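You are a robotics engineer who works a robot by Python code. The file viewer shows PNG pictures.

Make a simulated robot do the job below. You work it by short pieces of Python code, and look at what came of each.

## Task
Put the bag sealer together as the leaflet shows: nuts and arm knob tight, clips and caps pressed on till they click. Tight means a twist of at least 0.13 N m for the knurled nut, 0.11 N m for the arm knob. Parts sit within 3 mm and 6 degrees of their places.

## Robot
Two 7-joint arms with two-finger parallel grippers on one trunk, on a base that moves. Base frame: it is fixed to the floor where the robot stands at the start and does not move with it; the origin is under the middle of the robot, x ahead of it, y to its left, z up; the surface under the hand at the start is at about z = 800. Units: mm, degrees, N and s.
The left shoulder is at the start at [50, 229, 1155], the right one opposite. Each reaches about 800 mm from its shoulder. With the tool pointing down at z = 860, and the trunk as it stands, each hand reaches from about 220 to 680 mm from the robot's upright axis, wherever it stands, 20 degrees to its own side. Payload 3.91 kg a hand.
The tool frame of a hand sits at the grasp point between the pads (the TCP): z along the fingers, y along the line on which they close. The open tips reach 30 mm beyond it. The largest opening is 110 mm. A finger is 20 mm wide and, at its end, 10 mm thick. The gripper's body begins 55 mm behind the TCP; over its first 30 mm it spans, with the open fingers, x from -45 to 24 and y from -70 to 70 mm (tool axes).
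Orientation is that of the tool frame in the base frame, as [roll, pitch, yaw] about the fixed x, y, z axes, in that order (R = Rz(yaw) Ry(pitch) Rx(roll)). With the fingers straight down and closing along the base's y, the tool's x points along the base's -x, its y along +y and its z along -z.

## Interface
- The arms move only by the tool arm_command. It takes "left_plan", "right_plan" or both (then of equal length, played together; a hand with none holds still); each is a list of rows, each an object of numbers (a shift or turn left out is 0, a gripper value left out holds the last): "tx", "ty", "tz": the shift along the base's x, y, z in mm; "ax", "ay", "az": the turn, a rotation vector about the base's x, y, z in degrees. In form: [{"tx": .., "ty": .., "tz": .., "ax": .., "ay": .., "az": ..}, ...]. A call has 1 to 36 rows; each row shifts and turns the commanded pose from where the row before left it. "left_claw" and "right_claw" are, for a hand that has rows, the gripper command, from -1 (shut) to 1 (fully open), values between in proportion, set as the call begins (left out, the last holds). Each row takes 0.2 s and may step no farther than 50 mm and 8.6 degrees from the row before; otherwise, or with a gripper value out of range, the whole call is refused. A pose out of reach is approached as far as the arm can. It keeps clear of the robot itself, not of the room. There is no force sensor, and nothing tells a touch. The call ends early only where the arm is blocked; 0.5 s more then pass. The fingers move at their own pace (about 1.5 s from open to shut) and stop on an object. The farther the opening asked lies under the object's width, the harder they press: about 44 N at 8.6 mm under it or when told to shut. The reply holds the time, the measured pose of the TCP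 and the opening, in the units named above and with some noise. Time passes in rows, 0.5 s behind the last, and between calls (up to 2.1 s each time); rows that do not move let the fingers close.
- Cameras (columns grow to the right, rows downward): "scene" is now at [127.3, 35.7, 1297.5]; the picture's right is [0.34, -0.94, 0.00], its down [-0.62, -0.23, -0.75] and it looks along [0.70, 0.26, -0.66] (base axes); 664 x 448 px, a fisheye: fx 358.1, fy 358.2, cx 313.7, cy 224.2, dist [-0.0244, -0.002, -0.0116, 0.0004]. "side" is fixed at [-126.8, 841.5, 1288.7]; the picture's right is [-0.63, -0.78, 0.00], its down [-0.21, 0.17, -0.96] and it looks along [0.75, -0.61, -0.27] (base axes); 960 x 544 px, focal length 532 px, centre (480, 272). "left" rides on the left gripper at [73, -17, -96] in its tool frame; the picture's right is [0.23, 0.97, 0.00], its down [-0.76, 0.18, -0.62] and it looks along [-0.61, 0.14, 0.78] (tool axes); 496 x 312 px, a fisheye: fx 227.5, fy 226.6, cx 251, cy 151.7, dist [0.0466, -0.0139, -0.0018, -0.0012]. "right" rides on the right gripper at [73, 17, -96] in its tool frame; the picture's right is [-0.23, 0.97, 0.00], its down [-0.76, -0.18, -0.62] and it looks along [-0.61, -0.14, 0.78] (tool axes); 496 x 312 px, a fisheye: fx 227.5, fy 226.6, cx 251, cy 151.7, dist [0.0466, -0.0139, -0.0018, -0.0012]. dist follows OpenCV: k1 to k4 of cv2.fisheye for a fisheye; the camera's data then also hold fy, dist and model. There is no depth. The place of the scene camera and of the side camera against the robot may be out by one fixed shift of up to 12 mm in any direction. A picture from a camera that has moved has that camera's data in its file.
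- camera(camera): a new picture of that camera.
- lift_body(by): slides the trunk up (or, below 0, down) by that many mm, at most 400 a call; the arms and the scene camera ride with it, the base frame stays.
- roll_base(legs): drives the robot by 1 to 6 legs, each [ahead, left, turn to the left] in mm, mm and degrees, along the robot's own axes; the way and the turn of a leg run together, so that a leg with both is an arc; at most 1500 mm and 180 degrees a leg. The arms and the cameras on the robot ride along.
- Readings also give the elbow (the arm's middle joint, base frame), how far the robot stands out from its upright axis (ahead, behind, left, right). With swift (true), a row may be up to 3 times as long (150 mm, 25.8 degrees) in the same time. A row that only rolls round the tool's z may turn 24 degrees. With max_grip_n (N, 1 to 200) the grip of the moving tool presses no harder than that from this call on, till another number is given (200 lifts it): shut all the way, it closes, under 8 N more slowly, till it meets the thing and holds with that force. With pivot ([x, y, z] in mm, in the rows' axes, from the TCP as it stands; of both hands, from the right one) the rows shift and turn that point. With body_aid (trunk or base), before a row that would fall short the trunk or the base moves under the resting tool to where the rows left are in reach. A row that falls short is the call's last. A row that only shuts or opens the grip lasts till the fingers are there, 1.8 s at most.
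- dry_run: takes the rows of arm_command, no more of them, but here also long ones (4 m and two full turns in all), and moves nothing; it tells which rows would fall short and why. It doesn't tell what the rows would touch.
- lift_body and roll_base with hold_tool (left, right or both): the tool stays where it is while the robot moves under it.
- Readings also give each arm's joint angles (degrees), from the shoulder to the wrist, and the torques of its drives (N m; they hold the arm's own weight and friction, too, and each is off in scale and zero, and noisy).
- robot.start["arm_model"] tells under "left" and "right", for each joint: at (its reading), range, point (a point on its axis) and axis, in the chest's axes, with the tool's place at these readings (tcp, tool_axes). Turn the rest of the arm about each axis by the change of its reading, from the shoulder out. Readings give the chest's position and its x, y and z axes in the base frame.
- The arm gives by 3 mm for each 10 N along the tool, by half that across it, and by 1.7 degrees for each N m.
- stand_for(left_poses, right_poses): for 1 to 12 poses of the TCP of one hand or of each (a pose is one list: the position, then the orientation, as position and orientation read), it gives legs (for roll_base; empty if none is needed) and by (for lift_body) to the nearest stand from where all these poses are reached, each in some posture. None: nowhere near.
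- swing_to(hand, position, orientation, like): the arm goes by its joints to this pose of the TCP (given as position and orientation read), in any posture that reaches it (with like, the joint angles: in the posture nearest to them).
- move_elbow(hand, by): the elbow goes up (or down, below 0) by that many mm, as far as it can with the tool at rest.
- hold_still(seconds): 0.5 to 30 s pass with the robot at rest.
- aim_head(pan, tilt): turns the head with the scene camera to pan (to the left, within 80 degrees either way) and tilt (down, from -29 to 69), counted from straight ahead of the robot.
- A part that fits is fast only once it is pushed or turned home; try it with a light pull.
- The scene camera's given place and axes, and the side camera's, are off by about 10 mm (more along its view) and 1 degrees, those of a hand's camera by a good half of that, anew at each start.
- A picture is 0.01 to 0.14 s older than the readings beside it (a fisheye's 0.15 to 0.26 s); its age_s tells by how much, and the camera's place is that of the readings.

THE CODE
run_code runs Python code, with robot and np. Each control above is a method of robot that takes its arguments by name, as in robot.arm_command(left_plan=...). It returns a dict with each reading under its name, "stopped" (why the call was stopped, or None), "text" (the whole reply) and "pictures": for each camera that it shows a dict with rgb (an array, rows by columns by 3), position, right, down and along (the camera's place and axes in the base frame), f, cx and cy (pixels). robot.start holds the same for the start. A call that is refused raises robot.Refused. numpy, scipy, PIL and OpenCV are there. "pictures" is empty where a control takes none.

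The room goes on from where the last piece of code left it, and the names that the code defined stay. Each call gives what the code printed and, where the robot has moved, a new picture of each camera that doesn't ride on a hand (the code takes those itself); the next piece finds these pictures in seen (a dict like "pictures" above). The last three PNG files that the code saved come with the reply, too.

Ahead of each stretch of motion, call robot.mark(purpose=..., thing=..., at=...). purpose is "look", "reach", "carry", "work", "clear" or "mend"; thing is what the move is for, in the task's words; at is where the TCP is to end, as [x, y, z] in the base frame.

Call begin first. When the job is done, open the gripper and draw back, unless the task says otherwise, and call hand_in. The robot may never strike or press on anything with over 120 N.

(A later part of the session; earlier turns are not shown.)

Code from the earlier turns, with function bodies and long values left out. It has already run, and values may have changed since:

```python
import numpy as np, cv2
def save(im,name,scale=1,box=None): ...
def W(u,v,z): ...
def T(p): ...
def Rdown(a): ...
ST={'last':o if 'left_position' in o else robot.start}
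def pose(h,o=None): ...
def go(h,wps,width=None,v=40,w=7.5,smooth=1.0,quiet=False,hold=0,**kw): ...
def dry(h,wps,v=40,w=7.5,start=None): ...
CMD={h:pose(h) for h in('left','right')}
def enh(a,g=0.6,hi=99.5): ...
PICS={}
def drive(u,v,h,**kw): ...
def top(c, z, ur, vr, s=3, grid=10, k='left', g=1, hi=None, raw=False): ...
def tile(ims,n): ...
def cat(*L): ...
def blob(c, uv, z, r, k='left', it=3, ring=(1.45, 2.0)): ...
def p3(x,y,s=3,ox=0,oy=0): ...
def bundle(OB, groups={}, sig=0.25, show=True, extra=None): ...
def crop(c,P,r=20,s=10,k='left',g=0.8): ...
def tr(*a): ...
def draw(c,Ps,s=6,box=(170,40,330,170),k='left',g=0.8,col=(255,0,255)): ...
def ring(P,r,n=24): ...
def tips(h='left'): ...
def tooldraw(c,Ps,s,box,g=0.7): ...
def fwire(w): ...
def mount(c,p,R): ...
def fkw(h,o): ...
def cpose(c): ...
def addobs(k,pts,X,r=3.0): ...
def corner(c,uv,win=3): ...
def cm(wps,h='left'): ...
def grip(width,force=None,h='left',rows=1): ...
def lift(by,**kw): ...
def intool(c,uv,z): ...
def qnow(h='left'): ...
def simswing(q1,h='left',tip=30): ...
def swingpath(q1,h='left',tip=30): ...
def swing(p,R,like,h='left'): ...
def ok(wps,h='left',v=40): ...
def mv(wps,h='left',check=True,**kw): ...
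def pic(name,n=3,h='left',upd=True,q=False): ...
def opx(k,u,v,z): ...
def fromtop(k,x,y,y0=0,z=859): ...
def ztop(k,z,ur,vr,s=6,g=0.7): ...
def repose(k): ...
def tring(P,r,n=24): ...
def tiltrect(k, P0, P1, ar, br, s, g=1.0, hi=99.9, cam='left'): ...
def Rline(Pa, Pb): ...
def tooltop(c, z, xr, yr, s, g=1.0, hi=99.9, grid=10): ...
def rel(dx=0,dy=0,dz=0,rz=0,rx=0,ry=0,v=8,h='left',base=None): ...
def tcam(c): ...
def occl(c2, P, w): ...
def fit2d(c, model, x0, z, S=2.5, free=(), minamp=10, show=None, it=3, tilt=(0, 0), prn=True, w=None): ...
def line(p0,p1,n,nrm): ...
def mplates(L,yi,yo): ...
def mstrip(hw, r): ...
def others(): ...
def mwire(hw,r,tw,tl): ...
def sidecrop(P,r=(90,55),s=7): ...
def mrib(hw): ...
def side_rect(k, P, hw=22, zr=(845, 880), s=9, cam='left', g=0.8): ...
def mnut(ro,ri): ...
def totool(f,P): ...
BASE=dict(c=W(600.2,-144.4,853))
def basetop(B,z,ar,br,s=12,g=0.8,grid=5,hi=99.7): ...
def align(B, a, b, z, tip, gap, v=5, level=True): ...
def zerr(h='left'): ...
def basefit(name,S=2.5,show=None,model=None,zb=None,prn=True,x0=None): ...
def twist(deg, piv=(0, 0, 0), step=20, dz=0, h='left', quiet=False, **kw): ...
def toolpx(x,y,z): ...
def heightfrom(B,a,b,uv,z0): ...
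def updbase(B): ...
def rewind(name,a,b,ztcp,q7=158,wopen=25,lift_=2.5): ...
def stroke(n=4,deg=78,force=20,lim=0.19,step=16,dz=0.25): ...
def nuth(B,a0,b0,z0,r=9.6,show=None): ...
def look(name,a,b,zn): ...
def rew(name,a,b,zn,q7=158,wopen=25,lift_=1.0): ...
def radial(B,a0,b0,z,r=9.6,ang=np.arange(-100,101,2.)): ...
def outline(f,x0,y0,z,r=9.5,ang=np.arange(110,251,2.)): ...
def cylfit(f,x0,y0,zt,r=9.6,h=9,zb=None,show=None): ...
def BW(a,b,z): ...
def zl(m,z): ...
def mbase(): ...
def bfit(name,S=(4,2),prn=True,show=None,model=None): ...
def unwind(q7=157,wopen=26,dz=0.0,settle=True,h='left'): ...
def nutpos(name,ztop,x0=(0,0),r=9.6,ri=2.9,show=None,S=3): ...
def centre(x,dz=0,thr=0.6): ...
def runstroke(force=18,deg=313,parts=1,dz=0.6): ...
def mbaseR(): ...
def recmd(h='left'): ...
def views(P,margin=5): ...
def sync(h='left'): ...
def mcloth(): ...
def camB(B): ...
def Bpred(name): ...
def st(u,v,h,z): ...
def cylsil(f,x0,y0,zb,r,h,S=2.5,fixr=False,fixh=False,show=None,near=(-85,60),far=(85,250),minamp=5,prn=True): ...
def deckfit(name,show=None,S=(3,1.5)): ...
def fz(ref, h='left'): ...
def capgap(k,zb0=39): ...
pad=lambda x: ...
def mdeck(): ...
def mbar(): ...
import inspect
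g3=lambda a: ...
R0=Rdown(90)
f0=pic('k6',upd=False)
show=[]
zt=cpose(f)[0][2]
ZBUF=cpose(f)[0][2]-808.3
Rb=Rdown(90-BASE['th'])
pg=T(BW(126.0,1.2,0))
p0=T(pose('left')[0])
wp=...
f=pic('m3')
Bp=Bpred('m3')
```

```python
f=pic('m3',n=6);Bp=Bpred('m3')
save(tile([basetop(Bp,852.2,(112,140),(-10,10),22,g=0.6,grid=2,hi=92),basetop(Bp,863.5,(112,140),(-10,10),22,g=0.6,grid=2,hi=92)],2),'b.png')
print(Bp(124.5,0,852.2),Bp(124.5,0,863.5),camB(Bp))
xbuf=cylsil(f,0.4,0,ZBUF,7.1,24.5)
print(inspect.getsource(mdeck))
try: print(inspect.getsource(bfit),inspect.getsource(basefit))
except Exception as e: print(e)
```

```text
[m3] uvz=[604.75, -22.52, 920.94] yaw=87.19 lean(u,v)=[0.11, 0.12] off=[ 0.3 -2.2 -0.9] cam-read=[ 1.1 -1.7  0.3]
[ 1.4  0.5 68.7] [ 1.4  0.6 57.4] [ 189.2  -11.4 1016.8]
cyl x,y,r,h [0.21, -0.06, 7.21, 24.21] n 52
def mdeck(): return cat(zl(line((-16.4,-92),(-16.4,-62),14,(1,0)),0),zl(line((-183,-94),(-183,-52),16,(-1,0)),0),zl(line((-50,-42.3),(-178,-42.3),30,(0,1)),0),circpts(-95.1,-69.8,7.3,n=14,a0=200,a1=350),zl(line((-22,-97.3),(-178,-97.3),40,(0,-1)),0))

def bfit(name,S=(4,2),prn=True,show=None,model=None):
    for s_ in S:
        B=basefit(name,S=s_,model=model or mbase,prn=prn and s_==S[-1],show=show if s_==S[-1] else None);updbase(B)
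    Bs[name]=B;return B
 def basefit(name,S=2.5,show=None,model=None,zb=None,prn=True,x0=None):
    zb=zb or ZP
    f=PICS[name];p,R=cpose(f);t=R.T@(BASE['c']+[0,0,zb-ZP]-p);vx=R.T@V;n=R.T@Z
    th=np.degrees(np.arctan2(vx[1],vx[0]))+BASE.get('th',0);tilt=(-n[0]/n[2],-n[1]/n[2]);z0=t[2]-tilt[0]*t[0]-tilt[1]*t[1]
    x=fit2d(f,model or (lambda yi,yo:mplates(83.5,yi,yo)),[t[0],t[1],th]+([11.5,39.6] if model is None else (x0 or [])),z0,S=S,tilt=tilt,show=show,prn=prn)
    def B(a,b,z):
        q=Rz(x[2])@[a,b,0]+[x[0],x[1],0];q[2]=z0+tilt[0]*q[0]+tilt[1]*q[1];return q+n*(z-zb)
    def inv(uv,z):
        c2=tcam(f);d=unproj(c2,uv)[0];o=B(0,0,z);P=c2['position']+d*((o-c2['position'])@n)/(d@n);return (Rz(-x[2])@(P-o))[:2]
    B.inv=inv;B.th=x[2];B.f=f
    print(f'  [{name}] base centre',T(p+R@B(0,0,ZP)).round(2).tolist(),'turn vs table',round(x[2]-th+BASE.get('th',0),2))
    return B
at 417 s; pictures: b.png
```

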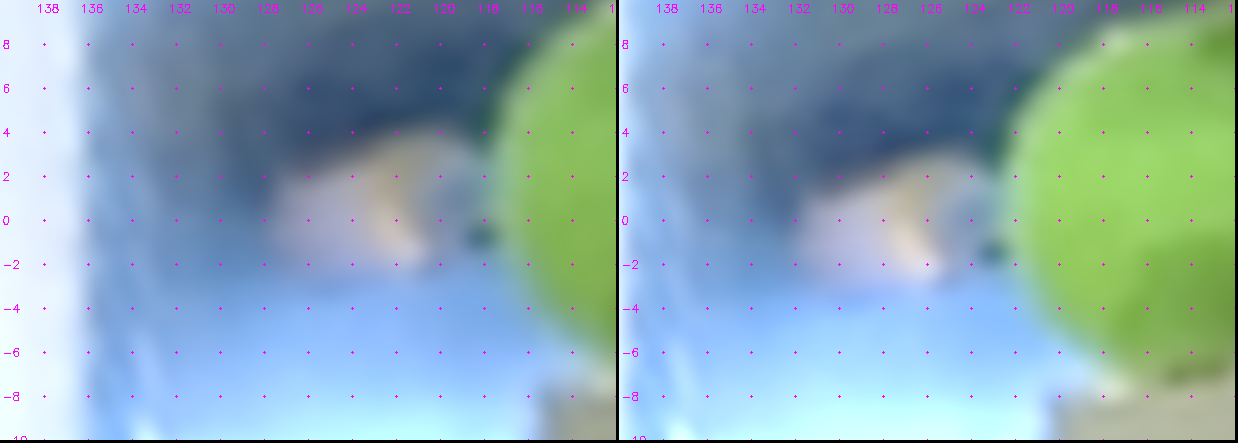

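```python
def mend_(): return cat(line((136.3,-36),(136.3,-12),12,(1,0)),line((136.3,12),(136.3,36),12,(1,0)),line((100,-42),(132,-42),16,(0,-1)),line((100,42),(132,42),16,(0,1)))
keep=dict(BASE)
B3=basefit('m3',S=2,model=mend_,zb=852.2);print(B3(124.6,0,863.5),Bp(124.6,0.3,863.5))
dpeg=Bp(124.6,0.3,863.5)-B3(124.6,0,863.5)
go('left',[rel(1.2,0.95,15,v=10)],hold=3)
f=pic('m4');B4=basefit('m4',S=2,model=mend_,zb=852.2);print(B4(124.6,0,863.5)+dpeg)
save(basetop(B4,852.2,(80,150),(-45,45),8),'b.png')
```

```text
fit [-123.15, 0.27, 0.04] +- [0.14, 0.63, 0.32] n 42 med px 0.17
  [m3] base centre [599.11, -145.39, 855.2] turn vs table 2.86
[ 1.5  0.4 57.4] [ 1.5  0.9 57.4]
t=417.8 uvz=[605.3 -19.  905.6] err=[-0.2  0.1 -1.2] rerr=[0.1, -0.0, 0.05] yaw=87.20 w=13.9 q=[80.5, 62.0, -71.7, 111.1, 89.3, -101.0, -10.4] elb=[ 547.7  271.9 1038.8] tq=[11.25, 2.02, 5.27, 0.26, 0.0, -0.07, -0.05] stop=None
[m4] uvz=[606.0, -19.48, 905.83] yaw=87.16 lean(u,v)=[0.1, 0.2] off=[ 0.5 -0.3 -1. ] cam-read=[1.1 0.1 0.3]
fit [-125.63, 0.77, -0.52] +- [0.06, 0.28, 0.14] n 34 med px 0.14
  [m4] base centre [600.63, -144.81, 855.2] turn vs table 2.33
[-1.   0.1 42.3]
at 418 s; pictures: scene, side, b.png
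```

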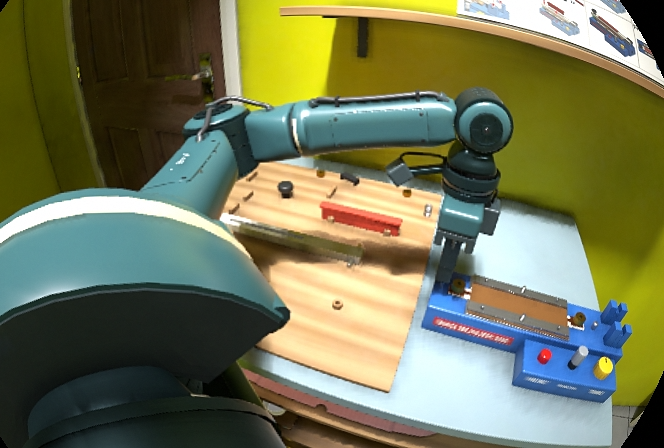

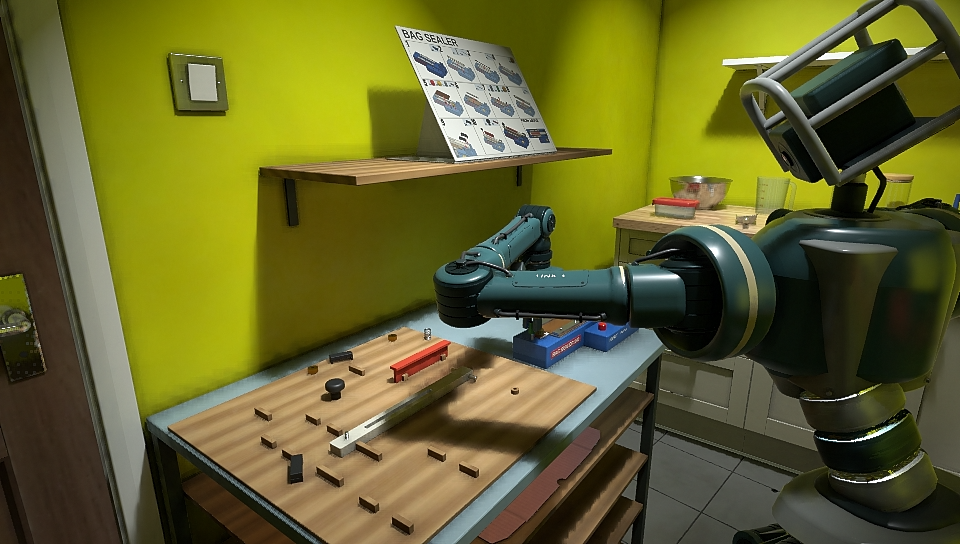

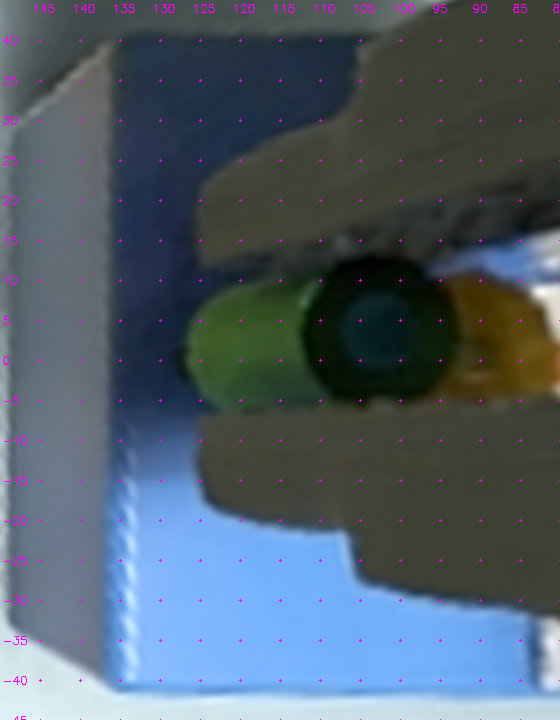

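```python
ref=ST['last']['left_joint torques']
go('left',[rel(-1.1,0.2,1.5),rel(-1.1,0.2,8.5,v=6)],hold=3)
print(fz(ref))
f=pic('m5');B5=basefit('m5',S=2,model=mend_,zb=852.2);print(B5(124.6,0,863.5)+dpeg)
x=cylsil(f,0.3,0,ZBUF,7.2,24.2,fixr=True)
```

```text
t=418.9 uvz=[605.7 -18.6 902.2] err=[0.1 1.7 3.9] rerr=[-0.0, -0.1, 0.05] yaw=87.20 w=13.9 q=[79.9, 62.0, -71.9, 110.9, 88.8, -100.3, -10.6] elb=[ 547.6  268.4 1039.2] tq=[7.42, 1.2, 3.21, 0.05, -0.4, 0.53, -0.02] stop=None
[-2.1  3.   9.8]
[m5] uvz=[606.53, -20.82, 902.27] yaw=87.24 lean(u,v)=[0.14, -0.01] off=[ 0.9 -0.6  4. ] cam-read=[ 1.4 -3.4 -0.1]
fit [-124.68, -0.71, -0.15] +- [0.07, 0.33, 0.16] n 37 med px 0.09
  [m5] base centre [599.95, -145.34, 855.2] turn vs table 2.61
[-0.1 -0.5 38.8]
cyl x,y,r,h [0.38, -0.25, 7.2, 24.65] n 50
at 419 s; pictures: scene, side
```

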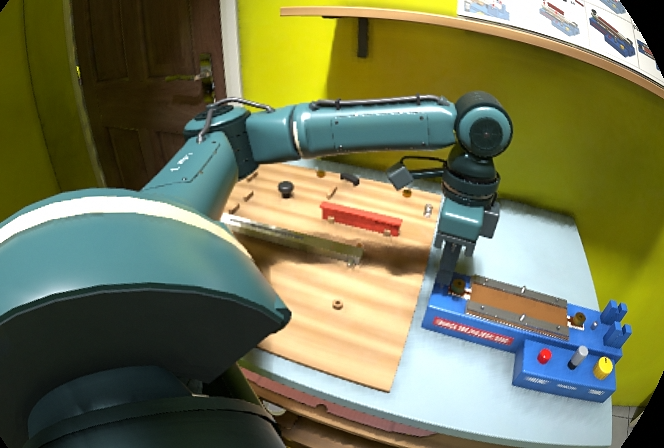

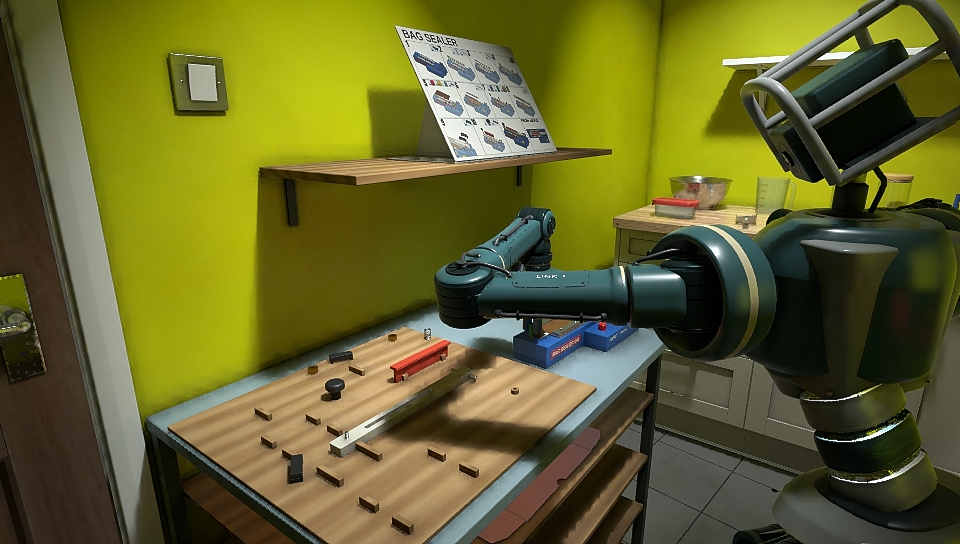

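```python
base=(CMD['left'][0].copy(),CMD['left'][1].copy())
go('left',[rel(-0.7,-0.6,-1.5,base=base,v=3)],hold=2)
print(fz(ref),zerr())
```

```text
t=419.6 uvz=[606.2 -20.6 898.3] err=[ 1.3  0.3 -1.5] rerr=[0.4, 0.08, -0.05] yaw=87.10 w=13.9 q=[79.7, 61.8, -72.1, 110.9, 88.6, -100.2, -10.4] elb=[ 549.1  269.8 1038.6] tq=[12.08, 0.54, 5.95, -0.33, -0.28, 0.41, 0.01] stop=None
[-2.   2.7 -0.7] -1.4999999999998863
at 420 s; pictures: scene, side
```

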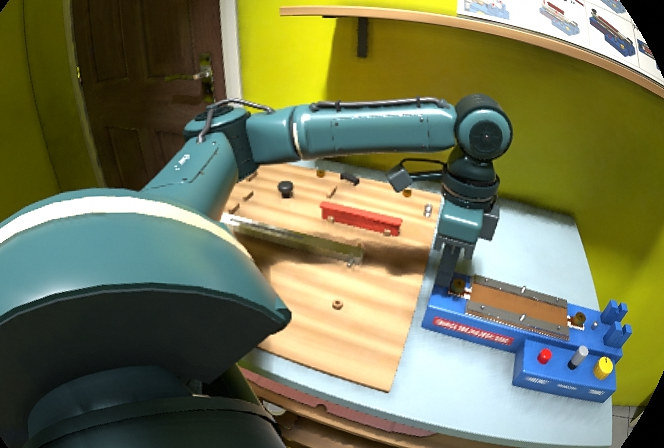

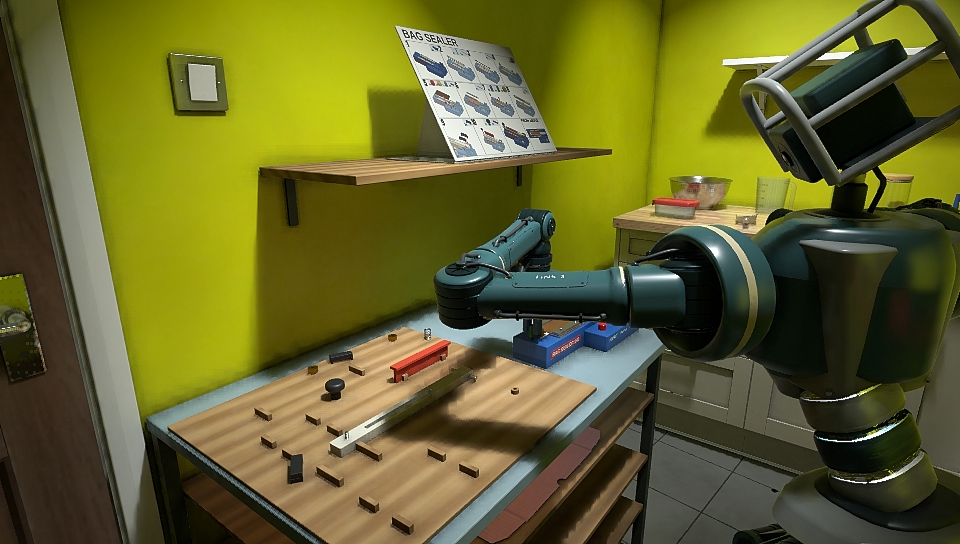

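```python
go('left',[rel(0.45,-0.35,12,v=7)],hold=3)
print(fz(ref),zerr())
f=pic('m6',upd=False)
save(enh(f['rgb'],0.6),'a.png',scale=4,box=(170,40,330,180))
```

```text
t=420.9 uvz=[605.  -20.6 890.5] err=[ 0.4 -0.1  2.7] rerr=[0.09, -0.2, 0.05] yaw=87.20 w=13.7 q=[78.6, 62.1, -72.3, 111.4, 87.6, -99.0, -10.4] elb=[ 547.   267.8 1035.2] tq=[8.01, 0.99, 3.38, 0.5, 0.12, 0.38, -0.04] stop=None
[0.5 2.5 7.9] 2.700000000000159
[m6] uvz=[605.12, -21.08, 891.07] yaw=87.32 lean(u,v)=[0.14, -0.01] off=[ 0.5 -0.6  3.3] cam-read=[-0.1  0.   0.9]
at 421 s; pictures: scene, side, a.png
```

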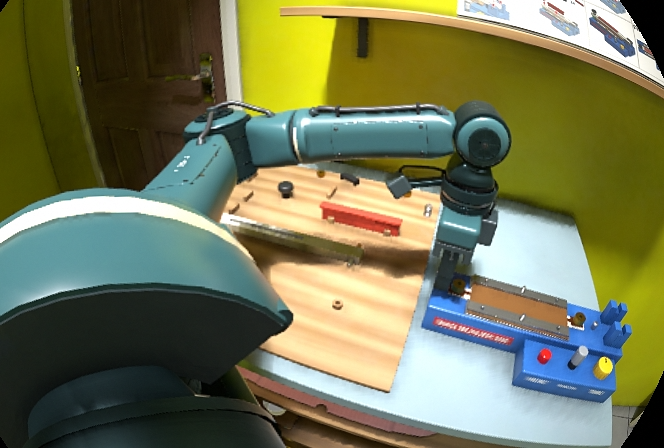

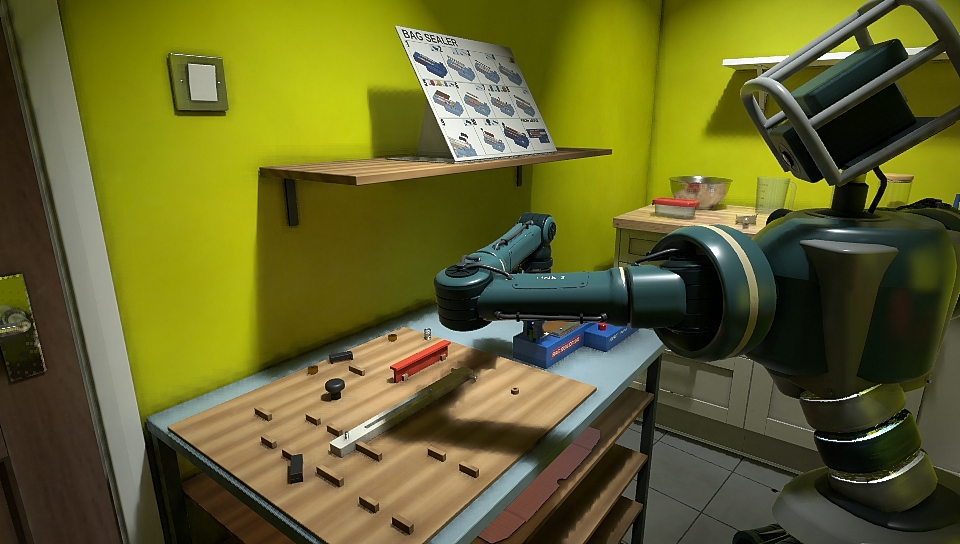

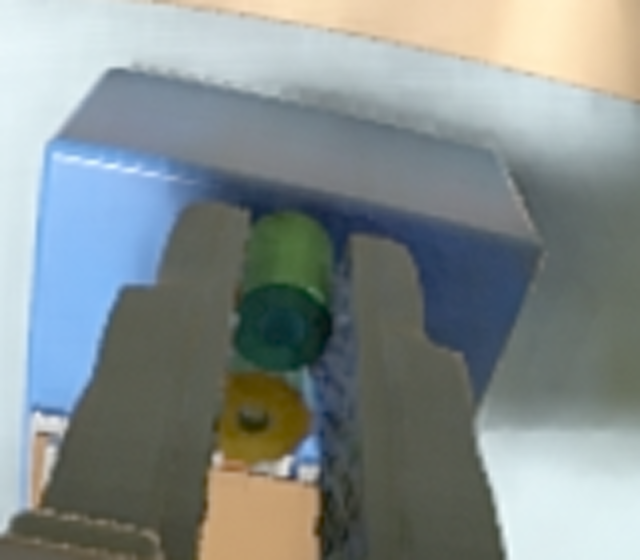

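```python
robot.mark(purpose='work',thing='green buffer',at=[float(x) for x in W(605,-20.6,890.5)])
go('left',[rel(0.8,-0.5,9,v=6)],width=0,max_grip_n=44,hold=1)
print(fz(ref),zerr())
go('left',[rel(-0.8,0.5,-12.2,v=10)],hold=2)
print(fz(ref),zerr())
f=pic('m7',upd=False);x=cylsil(f,0.3,0,cpose(f)[0][2]-852.2,7.2,24.2,fixr=True)
```

```text
t=421.8 uvz=[604.6 -20.5 890.5] err=[ 0.4 -0.9 11.7] rerr=[-0.13, -0.69, 0.25] yaw=87.40 w=13.4 q=[78.4, 62.2, -72.2, 111.6, 87.1, -98.7, -10.2] elb=[ 545.1  271.8 1033.1] tq=[1.47, -1.47, -0.4, 0.91, 0.52, 1.32, 0.01] stop=None
[ 1.7  7.9 23.7] 11.70000000000016
t=422.8 uvz=[605.  -20.8 890.6] err=[ 0.3 -0.3 -0.4] rerr=[0.29, -0.21, 0.05] yaw=87.20 w=13.4 q=[78.5, 61.9, -72.1, 111.5, 87.5, -99.3, -10.1] elb=[ 548.9  270.3 1035.7] tq=[10.89, -0.7, 5.4, 0.79, 0.73, 0.55, 0.03] stop=None
[2.8 4.  0.6] -0.3999999999998636
[m7] uvz=[605.55, -21.59, 891.17] yaw=87.38 lean(u,v)=[0.3, 0.19] off=[ 0.9 -1.1  0.2] cam-read=[ 0.9 -0.6  0.9]
cyl x,y,r,h [0.21, -0.2, 7.2, 24.61] n 51
at 423 s; pictures: scene, side
```

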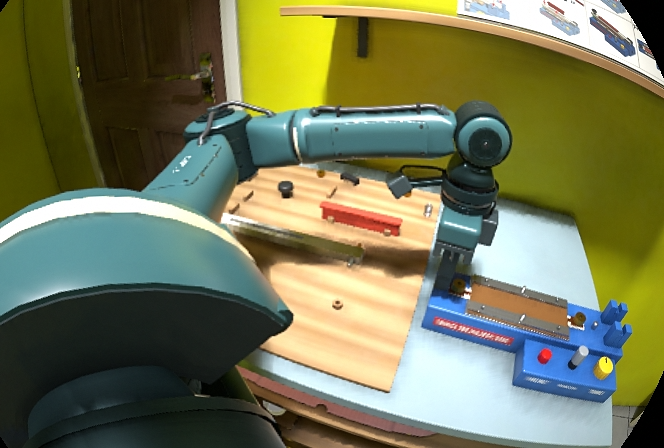

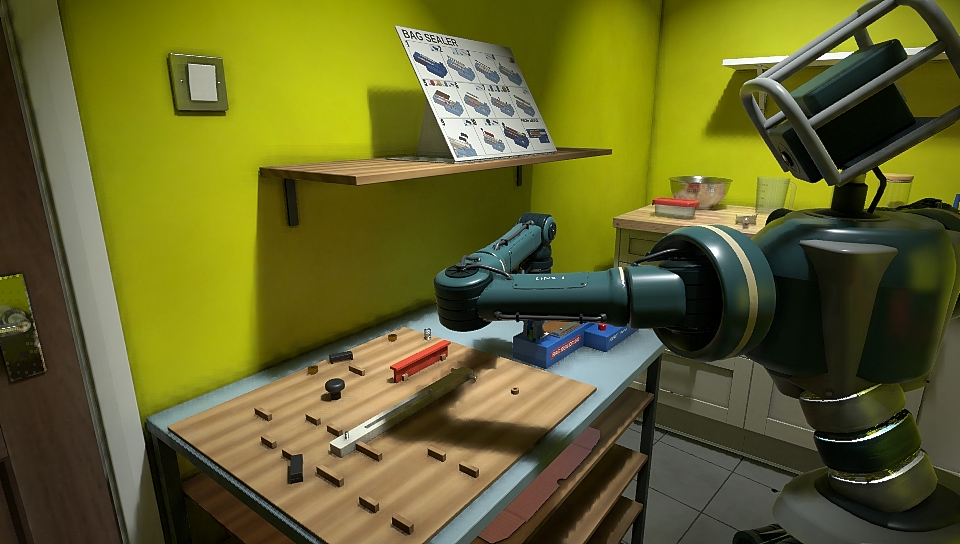

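```python
ims=[]
for (u,v) in((848,29),(910,83),(914,290)):
    vs=views(W(u,v,820));print(vs[:6])
    for _,k,_,_ in vs[:4]: ims.append(top(PICS[k],808.3,(u-50,u+60),(v-55,v+55),3.2,20,g=0.7,hi=99.5))
    while len(ims)%4: ims.append(np.zeros_like(ims[0]))
save(tile(ims,4),'a.png')
```

```text
[(175, 'g1', 52, [802.0, 126.0, 959.0]), (301, 'm6', 34, [598.0, 46.0, 987.0]), (301, 'm7', 34, [598.0, 45.0, 987.0]), (307, 'm5', 35, [599.0, 46.0, 998.0]), (309, 'm4', 36, [599.0, 47.0, 1002.0]), (319, 'm3', 38, [597.0, 44.0, 1017.0])]
[(181, 'g1', 50, [802.0, 126.0, 959.0]), (390, 'n6', 26, [566.0, 13.0, 989.0]), (400, 'c3', 25, [556.0, 4.0, 990.0]), (566, 'L1', 37, [474.0, -32.0, 1162.0])]
[(169, 'w2', 44, [793.0, 283.0, 938.0]), (184, 'w3', 48, [791.0, 283.0, 957.0]), (212, 'w1', 54, [790.0, 301.0, 992.0]), (243, 'g1', 35, [802.0, 126.0, 959.0]), (351, 's3', 20, [596.0, 375.0, 942.0]), (358, 's5', 25, [596.0, 350.0, 973.0])]
at 423 s; pictures: a.png
```

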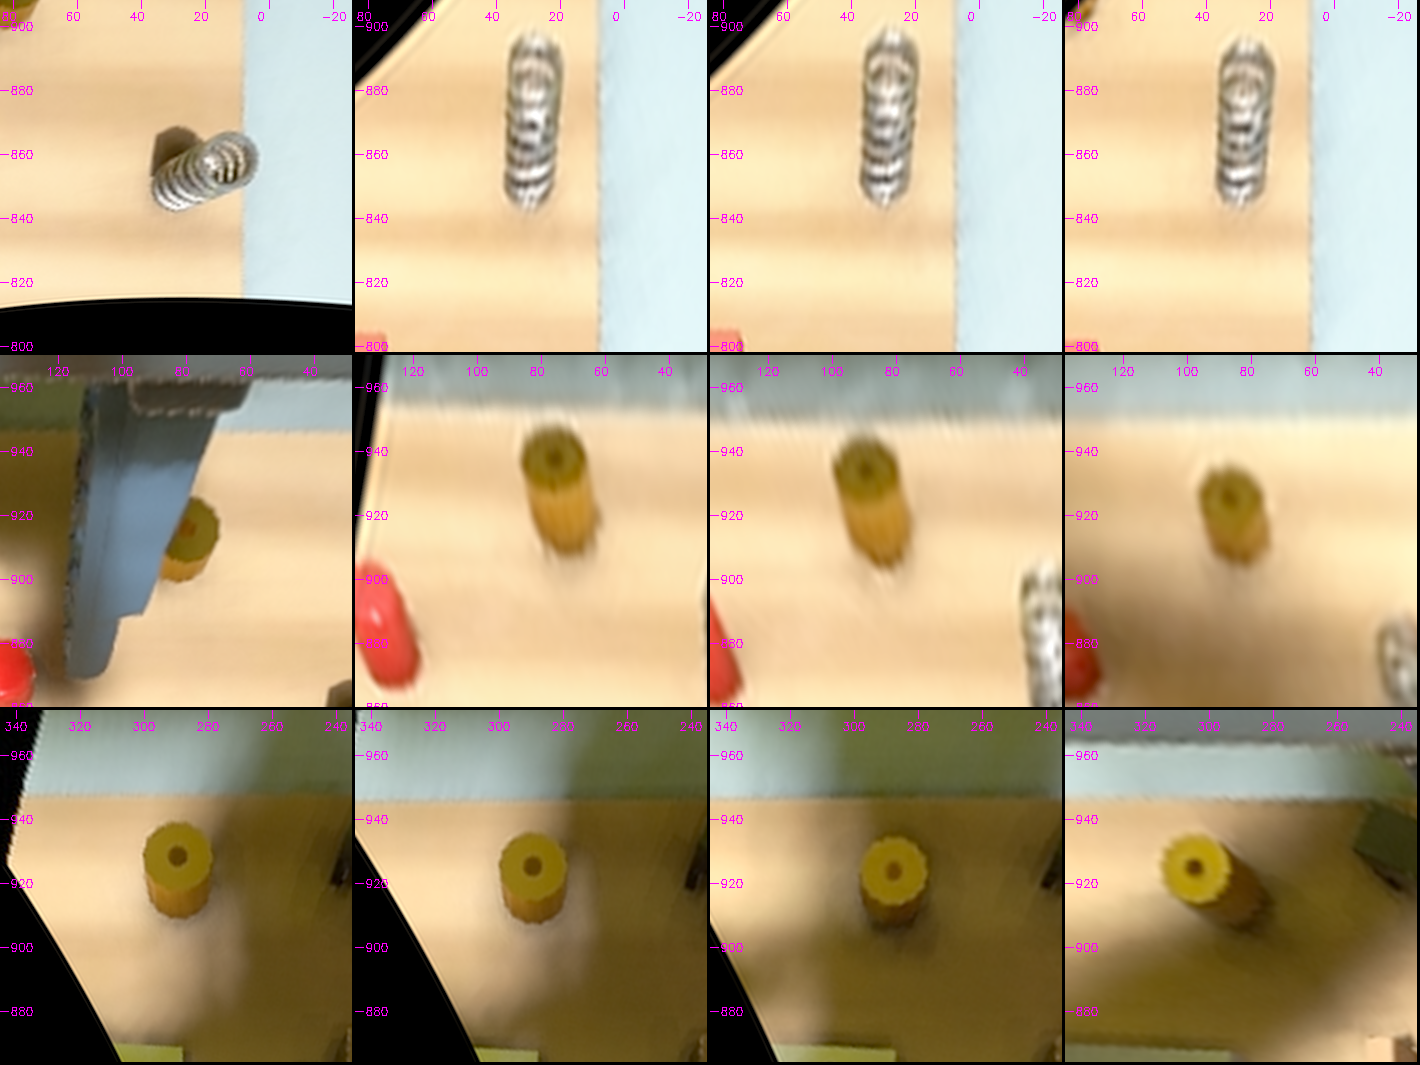

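```python
robot.mark(purpose='clear',thing='green buffer',at=[float(x) for x in W(600,-25,928)])
go('left',[],width=29,hold=2,quiet=True)
sync();p0=T(pose('left')[0])
mv([(W(p0[0],p0[1],915),None,18),(W(p0[0]-3,p0[1]-3,928),None,18)],quiet=True)
robot.mark(purpose='reach',thing='spring',at=[float(x) for x in W(850,29,846.5)])
drive(130,205,-74);sync()
```

```text
base [121.9 200.9] -74.6 chest z 1061.6 None
t=427.2 uvz=[ 506.4 -130.2  926. ] err=[0. 0. 0.] rerr=[0.0, 0.0, 0.0] yaw=46.90 w=29.4 q=[82.0, 60.9, -69.6, 110.9, 91.3, -103.9, -9.0] elb=[ 655.4  122.8 1042.7] tq=[10.45, 1.9, 5.26, 0.17, 0.06, 0.03, -0.06] stop=None
at 427 s; pictures: scene, side
```

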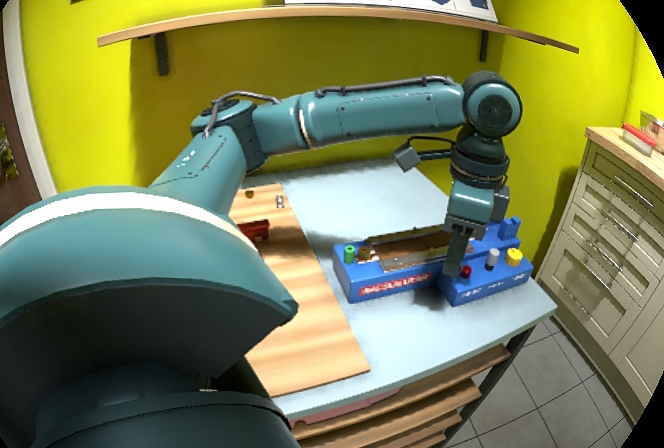

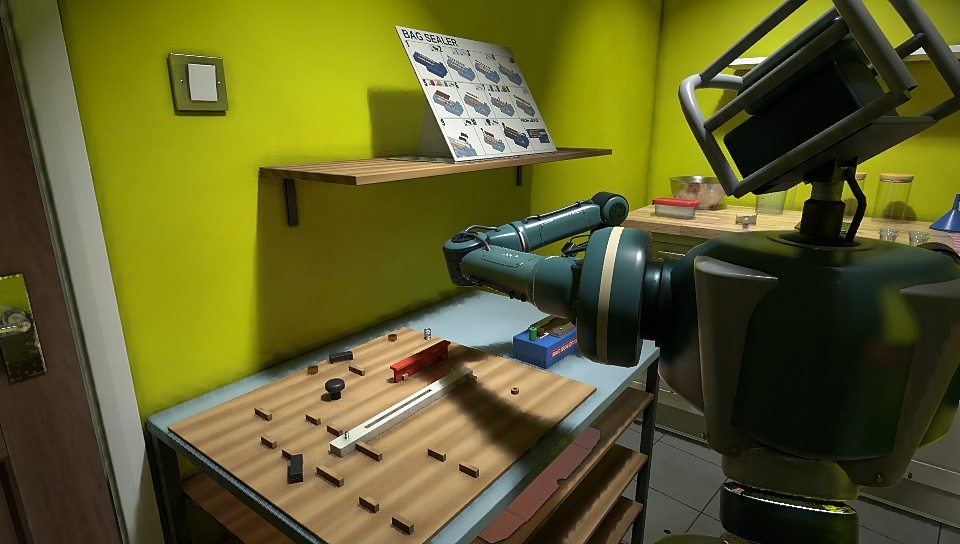

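```python
f0=pic('o0',upd=False)
R0=Rdown(87)
wp=[(W(600,-95,922),Rdown(60),40),(W(690,-55,900),Rdown(72),45),(W(835,20,882),R0,45),(W(850,29,872),R0,18),(W(850,29,847),R0,12)]
mv(wp,hold=3,width=31)
f=pic('o1')
show=[];zt=cpose(f)[0][2]
x=cylsil(f,0,0,zt-808.3,7.5,22,show=show,S=4)
save(tile([enh(f0['rgb'],0.7),enh(f['rgb'],0.7)],1),'a.png',scale=2)
save(tile([tooltop(f,zt-808.3-22,(-25,30),(-20,20),12,g=0.7,grid=5),tooltop(f,zt-808.3,(-30,25),(-20,20),12,g=0.7,grid=5)],2),'b.png')
```

```text
[o0] uvz=[507.55, -131.0, 926.77] yaw=46.81 lean(u,v)=[-0.19, 0.26] off=[ 1.2 -0.8  0.8] cam-read=[ 2.  -0.6  1.3]
t=430.5 uvz=[849.5  31.9 848.6] err=[-0.2  2.1  1.8] rerr=[-0.09, 0.11, -0.4] yaw=86.60 w=31.6 q=[65.8, 88.1, -69.0, 68.8, 90.7, -86.8, -38.2] elb=[ 664.8  266.3 1056.9] tq=[6.77, 8.86, 5.14, 0.42, 0.01, -0.05, 0.0] stop=None
[o1] uvz=[850.54, 30.8, 849.14] yaw=86.75 lean(u,v)=[-0.21, -0.25] off=[0.8 1.  2.3] cam-read=[ 1.8 -1.1  0.9]
cyl x,y,r,h [-2.97, -1.16, 7.15, 22.21] n 44
at 431 s; pictures: scene, side, a.png, b.png
```

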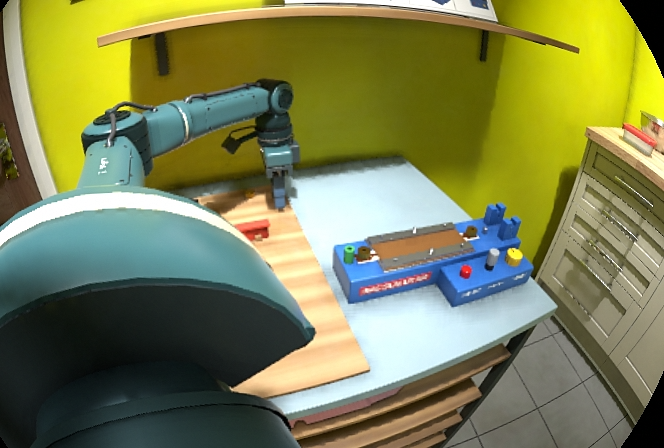

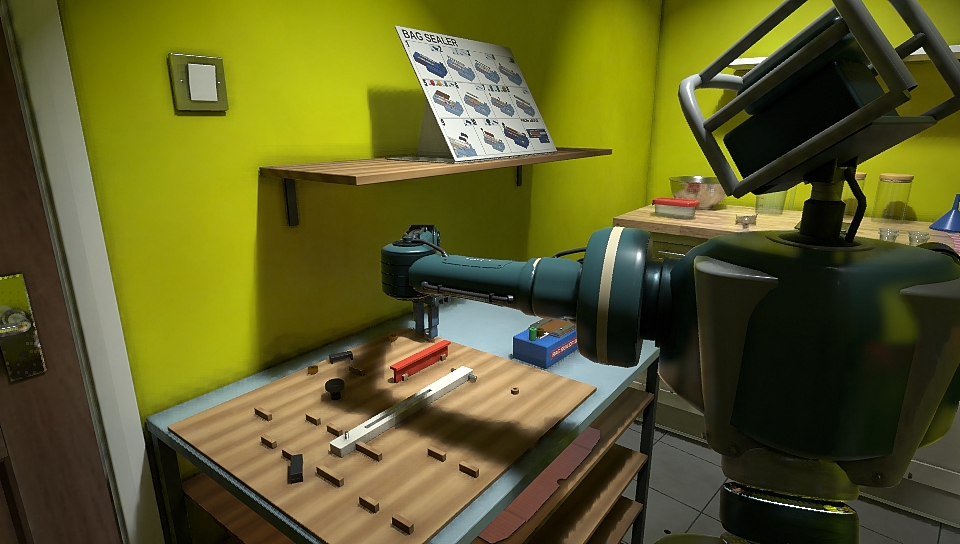

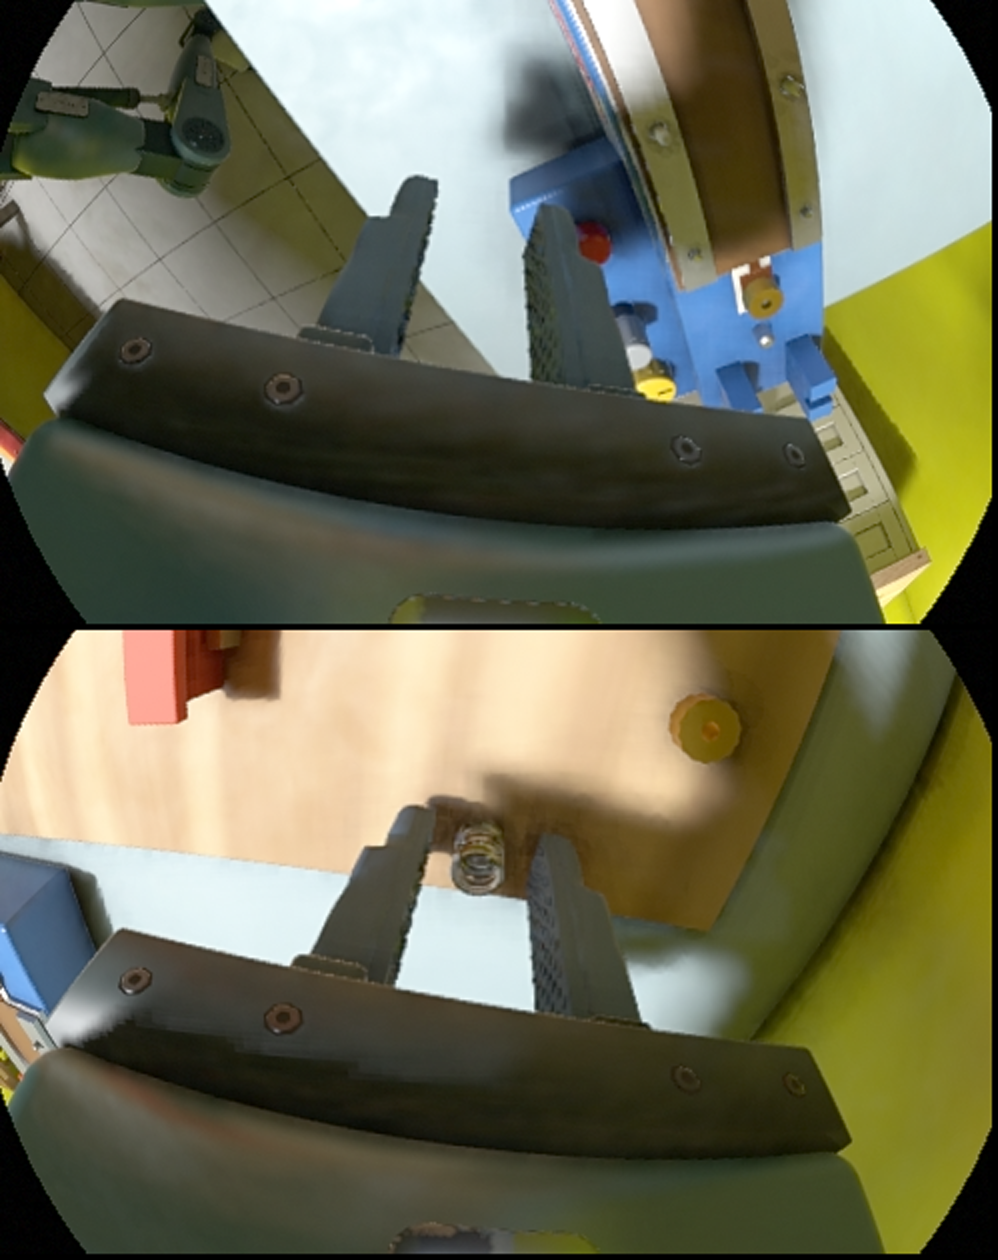

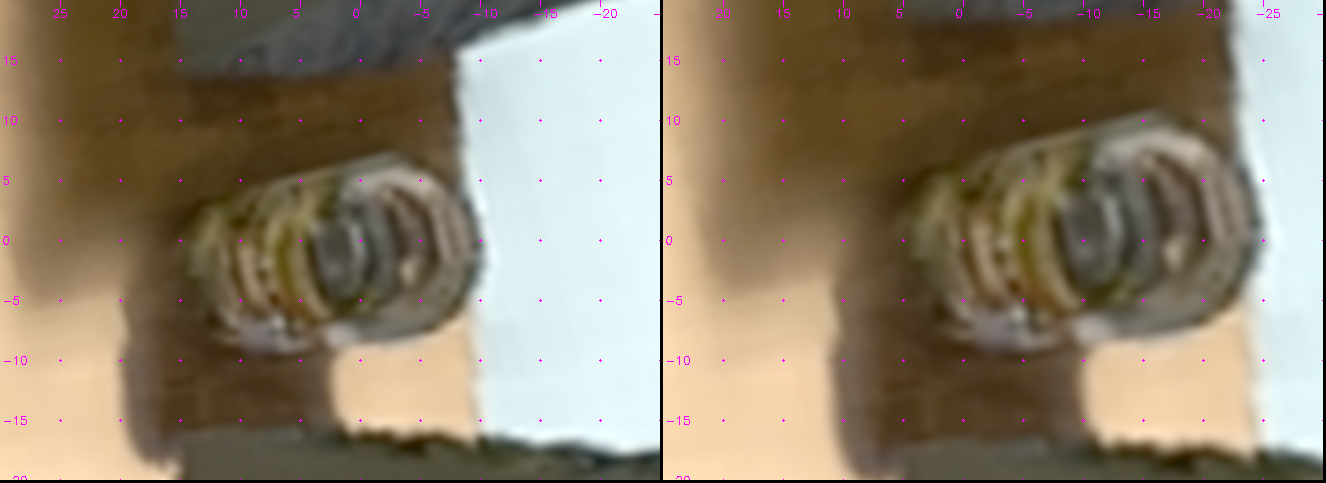

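```python
go('left',[rel(-2.9,-1.1,1.5)],quiet=True)
go('left',[],width=0,hold=1,max_grip_n=16)
f=pic('o2');ZSP=cpose(f)[0][2]-808.3
xsp=cylsil(f,0,0,ZSP,7.3,22);print(ZSP)
sync()
Rb=Rdown(90-BASE['th']);pg=T(BW(-133,0.5,0));print(pg)
robot.mark(purpose='carry',thing='spring',at=[float(x) for x in BW(-133,0.5,891)])
p0=T(pose('left')[0])
wp=[(W(p0[0],p0[1],868),None,15),(W(810,-20,890),Rb,35),(W(700,-170,903),Rb,45),(W(640,-240,925),Rb,35),(W(pg[0]+1,pg[1]+1,925),Rb,20)]
mv(wp,hold=3)
f=pic('o3',n=5);Bp=Bpred('o3')
save(enh(f['rgb'],0.7),'a.png',scale=2)
save(tile([basetop(Bp,852.2,(-175,-105),(-45,45),8),basetop(Bp,863.5,(-175,-105),(-45,45),8)],2),'b.png')
```

```text
t=432.7 uvz=[849.6  29.8 846.7] err=[1.2 2.8 1.4] rerr=[-0.09, 0.11, -0.4] yaw=86.60 w=14.7 q=[65.7, 87.7, -69.0, 68.7, 90.5, -86.6, -37.8] elb=[ 662.8  265.7 1055.7] tq=[6.3, 7.89, 4.85, -0.04, 0.03, -0.06, -0.02] stop=None
[o2] uvz=[849.7, 28.81, 846.8] yaw=86.74 lean(u,v)=[-0.13, -0.17] off=[1.2 1.9 1.5] cam-read=[-0.2 -0.9 -0. ]
cyl x,y,r,h [0.58, -0.74, 6.46, 23.76] n 46
38.49639925548445
[ 593.2 -278.3    0. ]
t=436.4 uvz=[ 592.5 -279.6  923.6] err=[-1.4 -3.2 -1.2] rerr=[-0.09, 0.11, -0.55] yaw=86.60 w=14.6 q=[86.1, 38.4, -70.6, 60.0, 78.8, -102.8, 1.1] elb=[ 595.4   17.5 1047. ] tq=[15.57, 1.31, 4.67, 1.67, 0.04, 0.01, -0.01] stop=None
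[o3] uvz=[592.99, -280.06, 923.36] yaw=86.70 lean(u,v)=[-0.16, -0.12] off=[-0.9 -3.6 -1.4] cam-read=[ 0.7  0.2 -0.7]
at 436 s; pictures: scene, side, a.png, b.png
```

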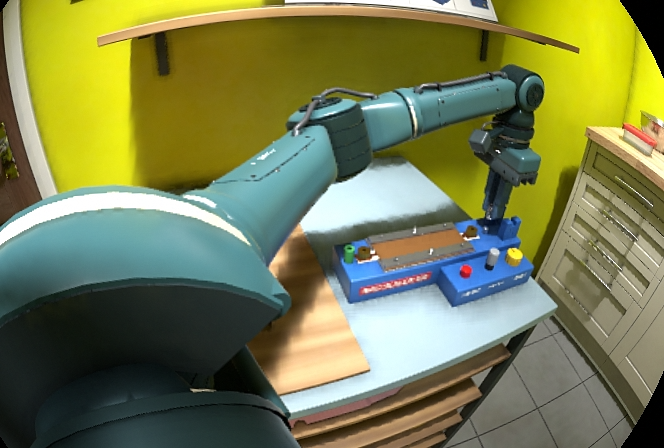

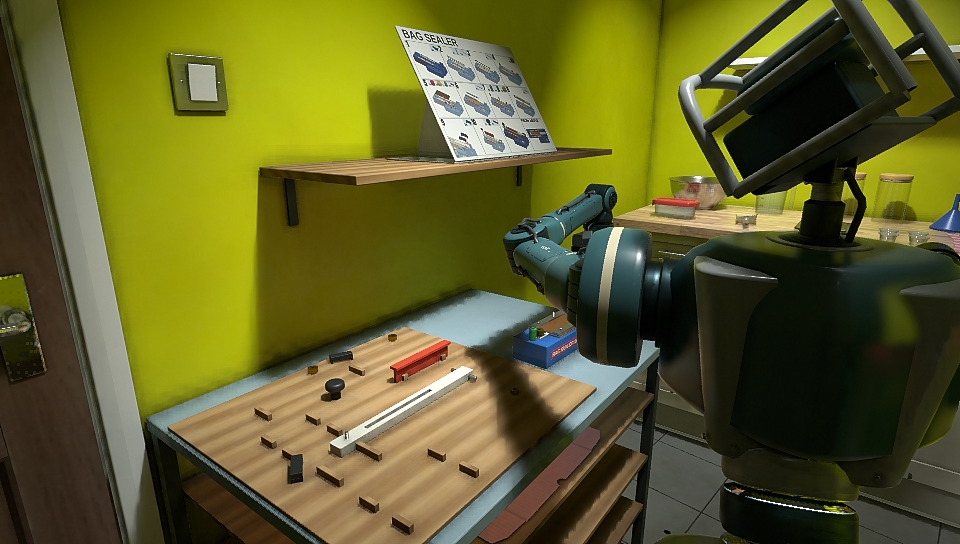

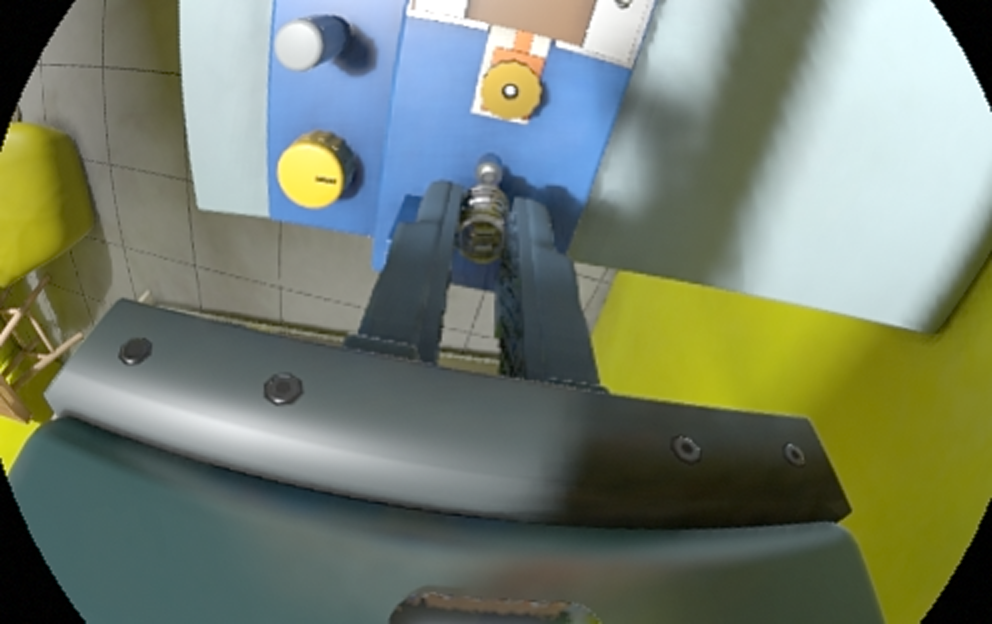

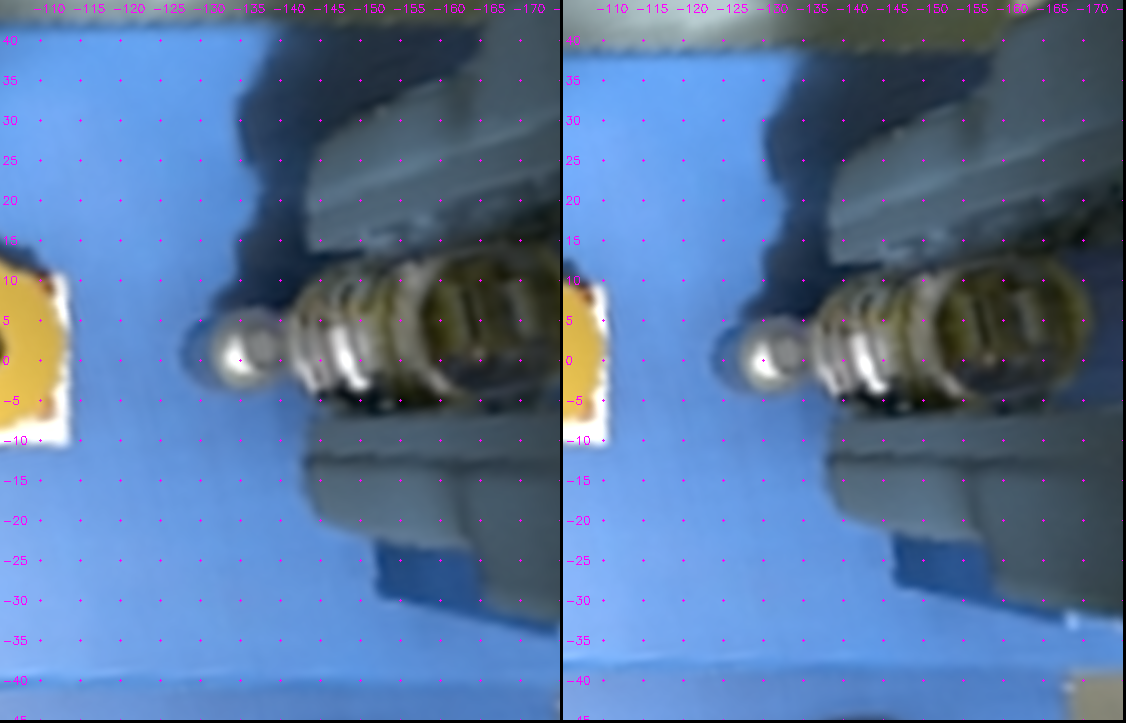

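```python
print(Bp(-132.3,0.8,863.5),camB(Bp))
save(tile([tooltop(f,16.5,(-12,22),(-12,12),20,g=0.6,grid=2,hi=97),tooltop(f,38.5,(-20,14),(-12,12),20,g=0.6,grid=2,hi=97),basetop(Bp,852.2,(-150,-120),(-12,12),20,grid=2),basetop(Bp,864,(-150,-120),(-12,12),20,grid=2)],2),'b.png')
x=cylsil(f,0,0,ZSP,7.5,22,fixr=True)
```

```text
[ 2.6  0.5 59.9] [ -68.1   -9.3 1018.9]
cyl x,y,r,h [0.79, 0.21, 7.5, 20.76] n 44
at 436 s; pictures: b.png
```

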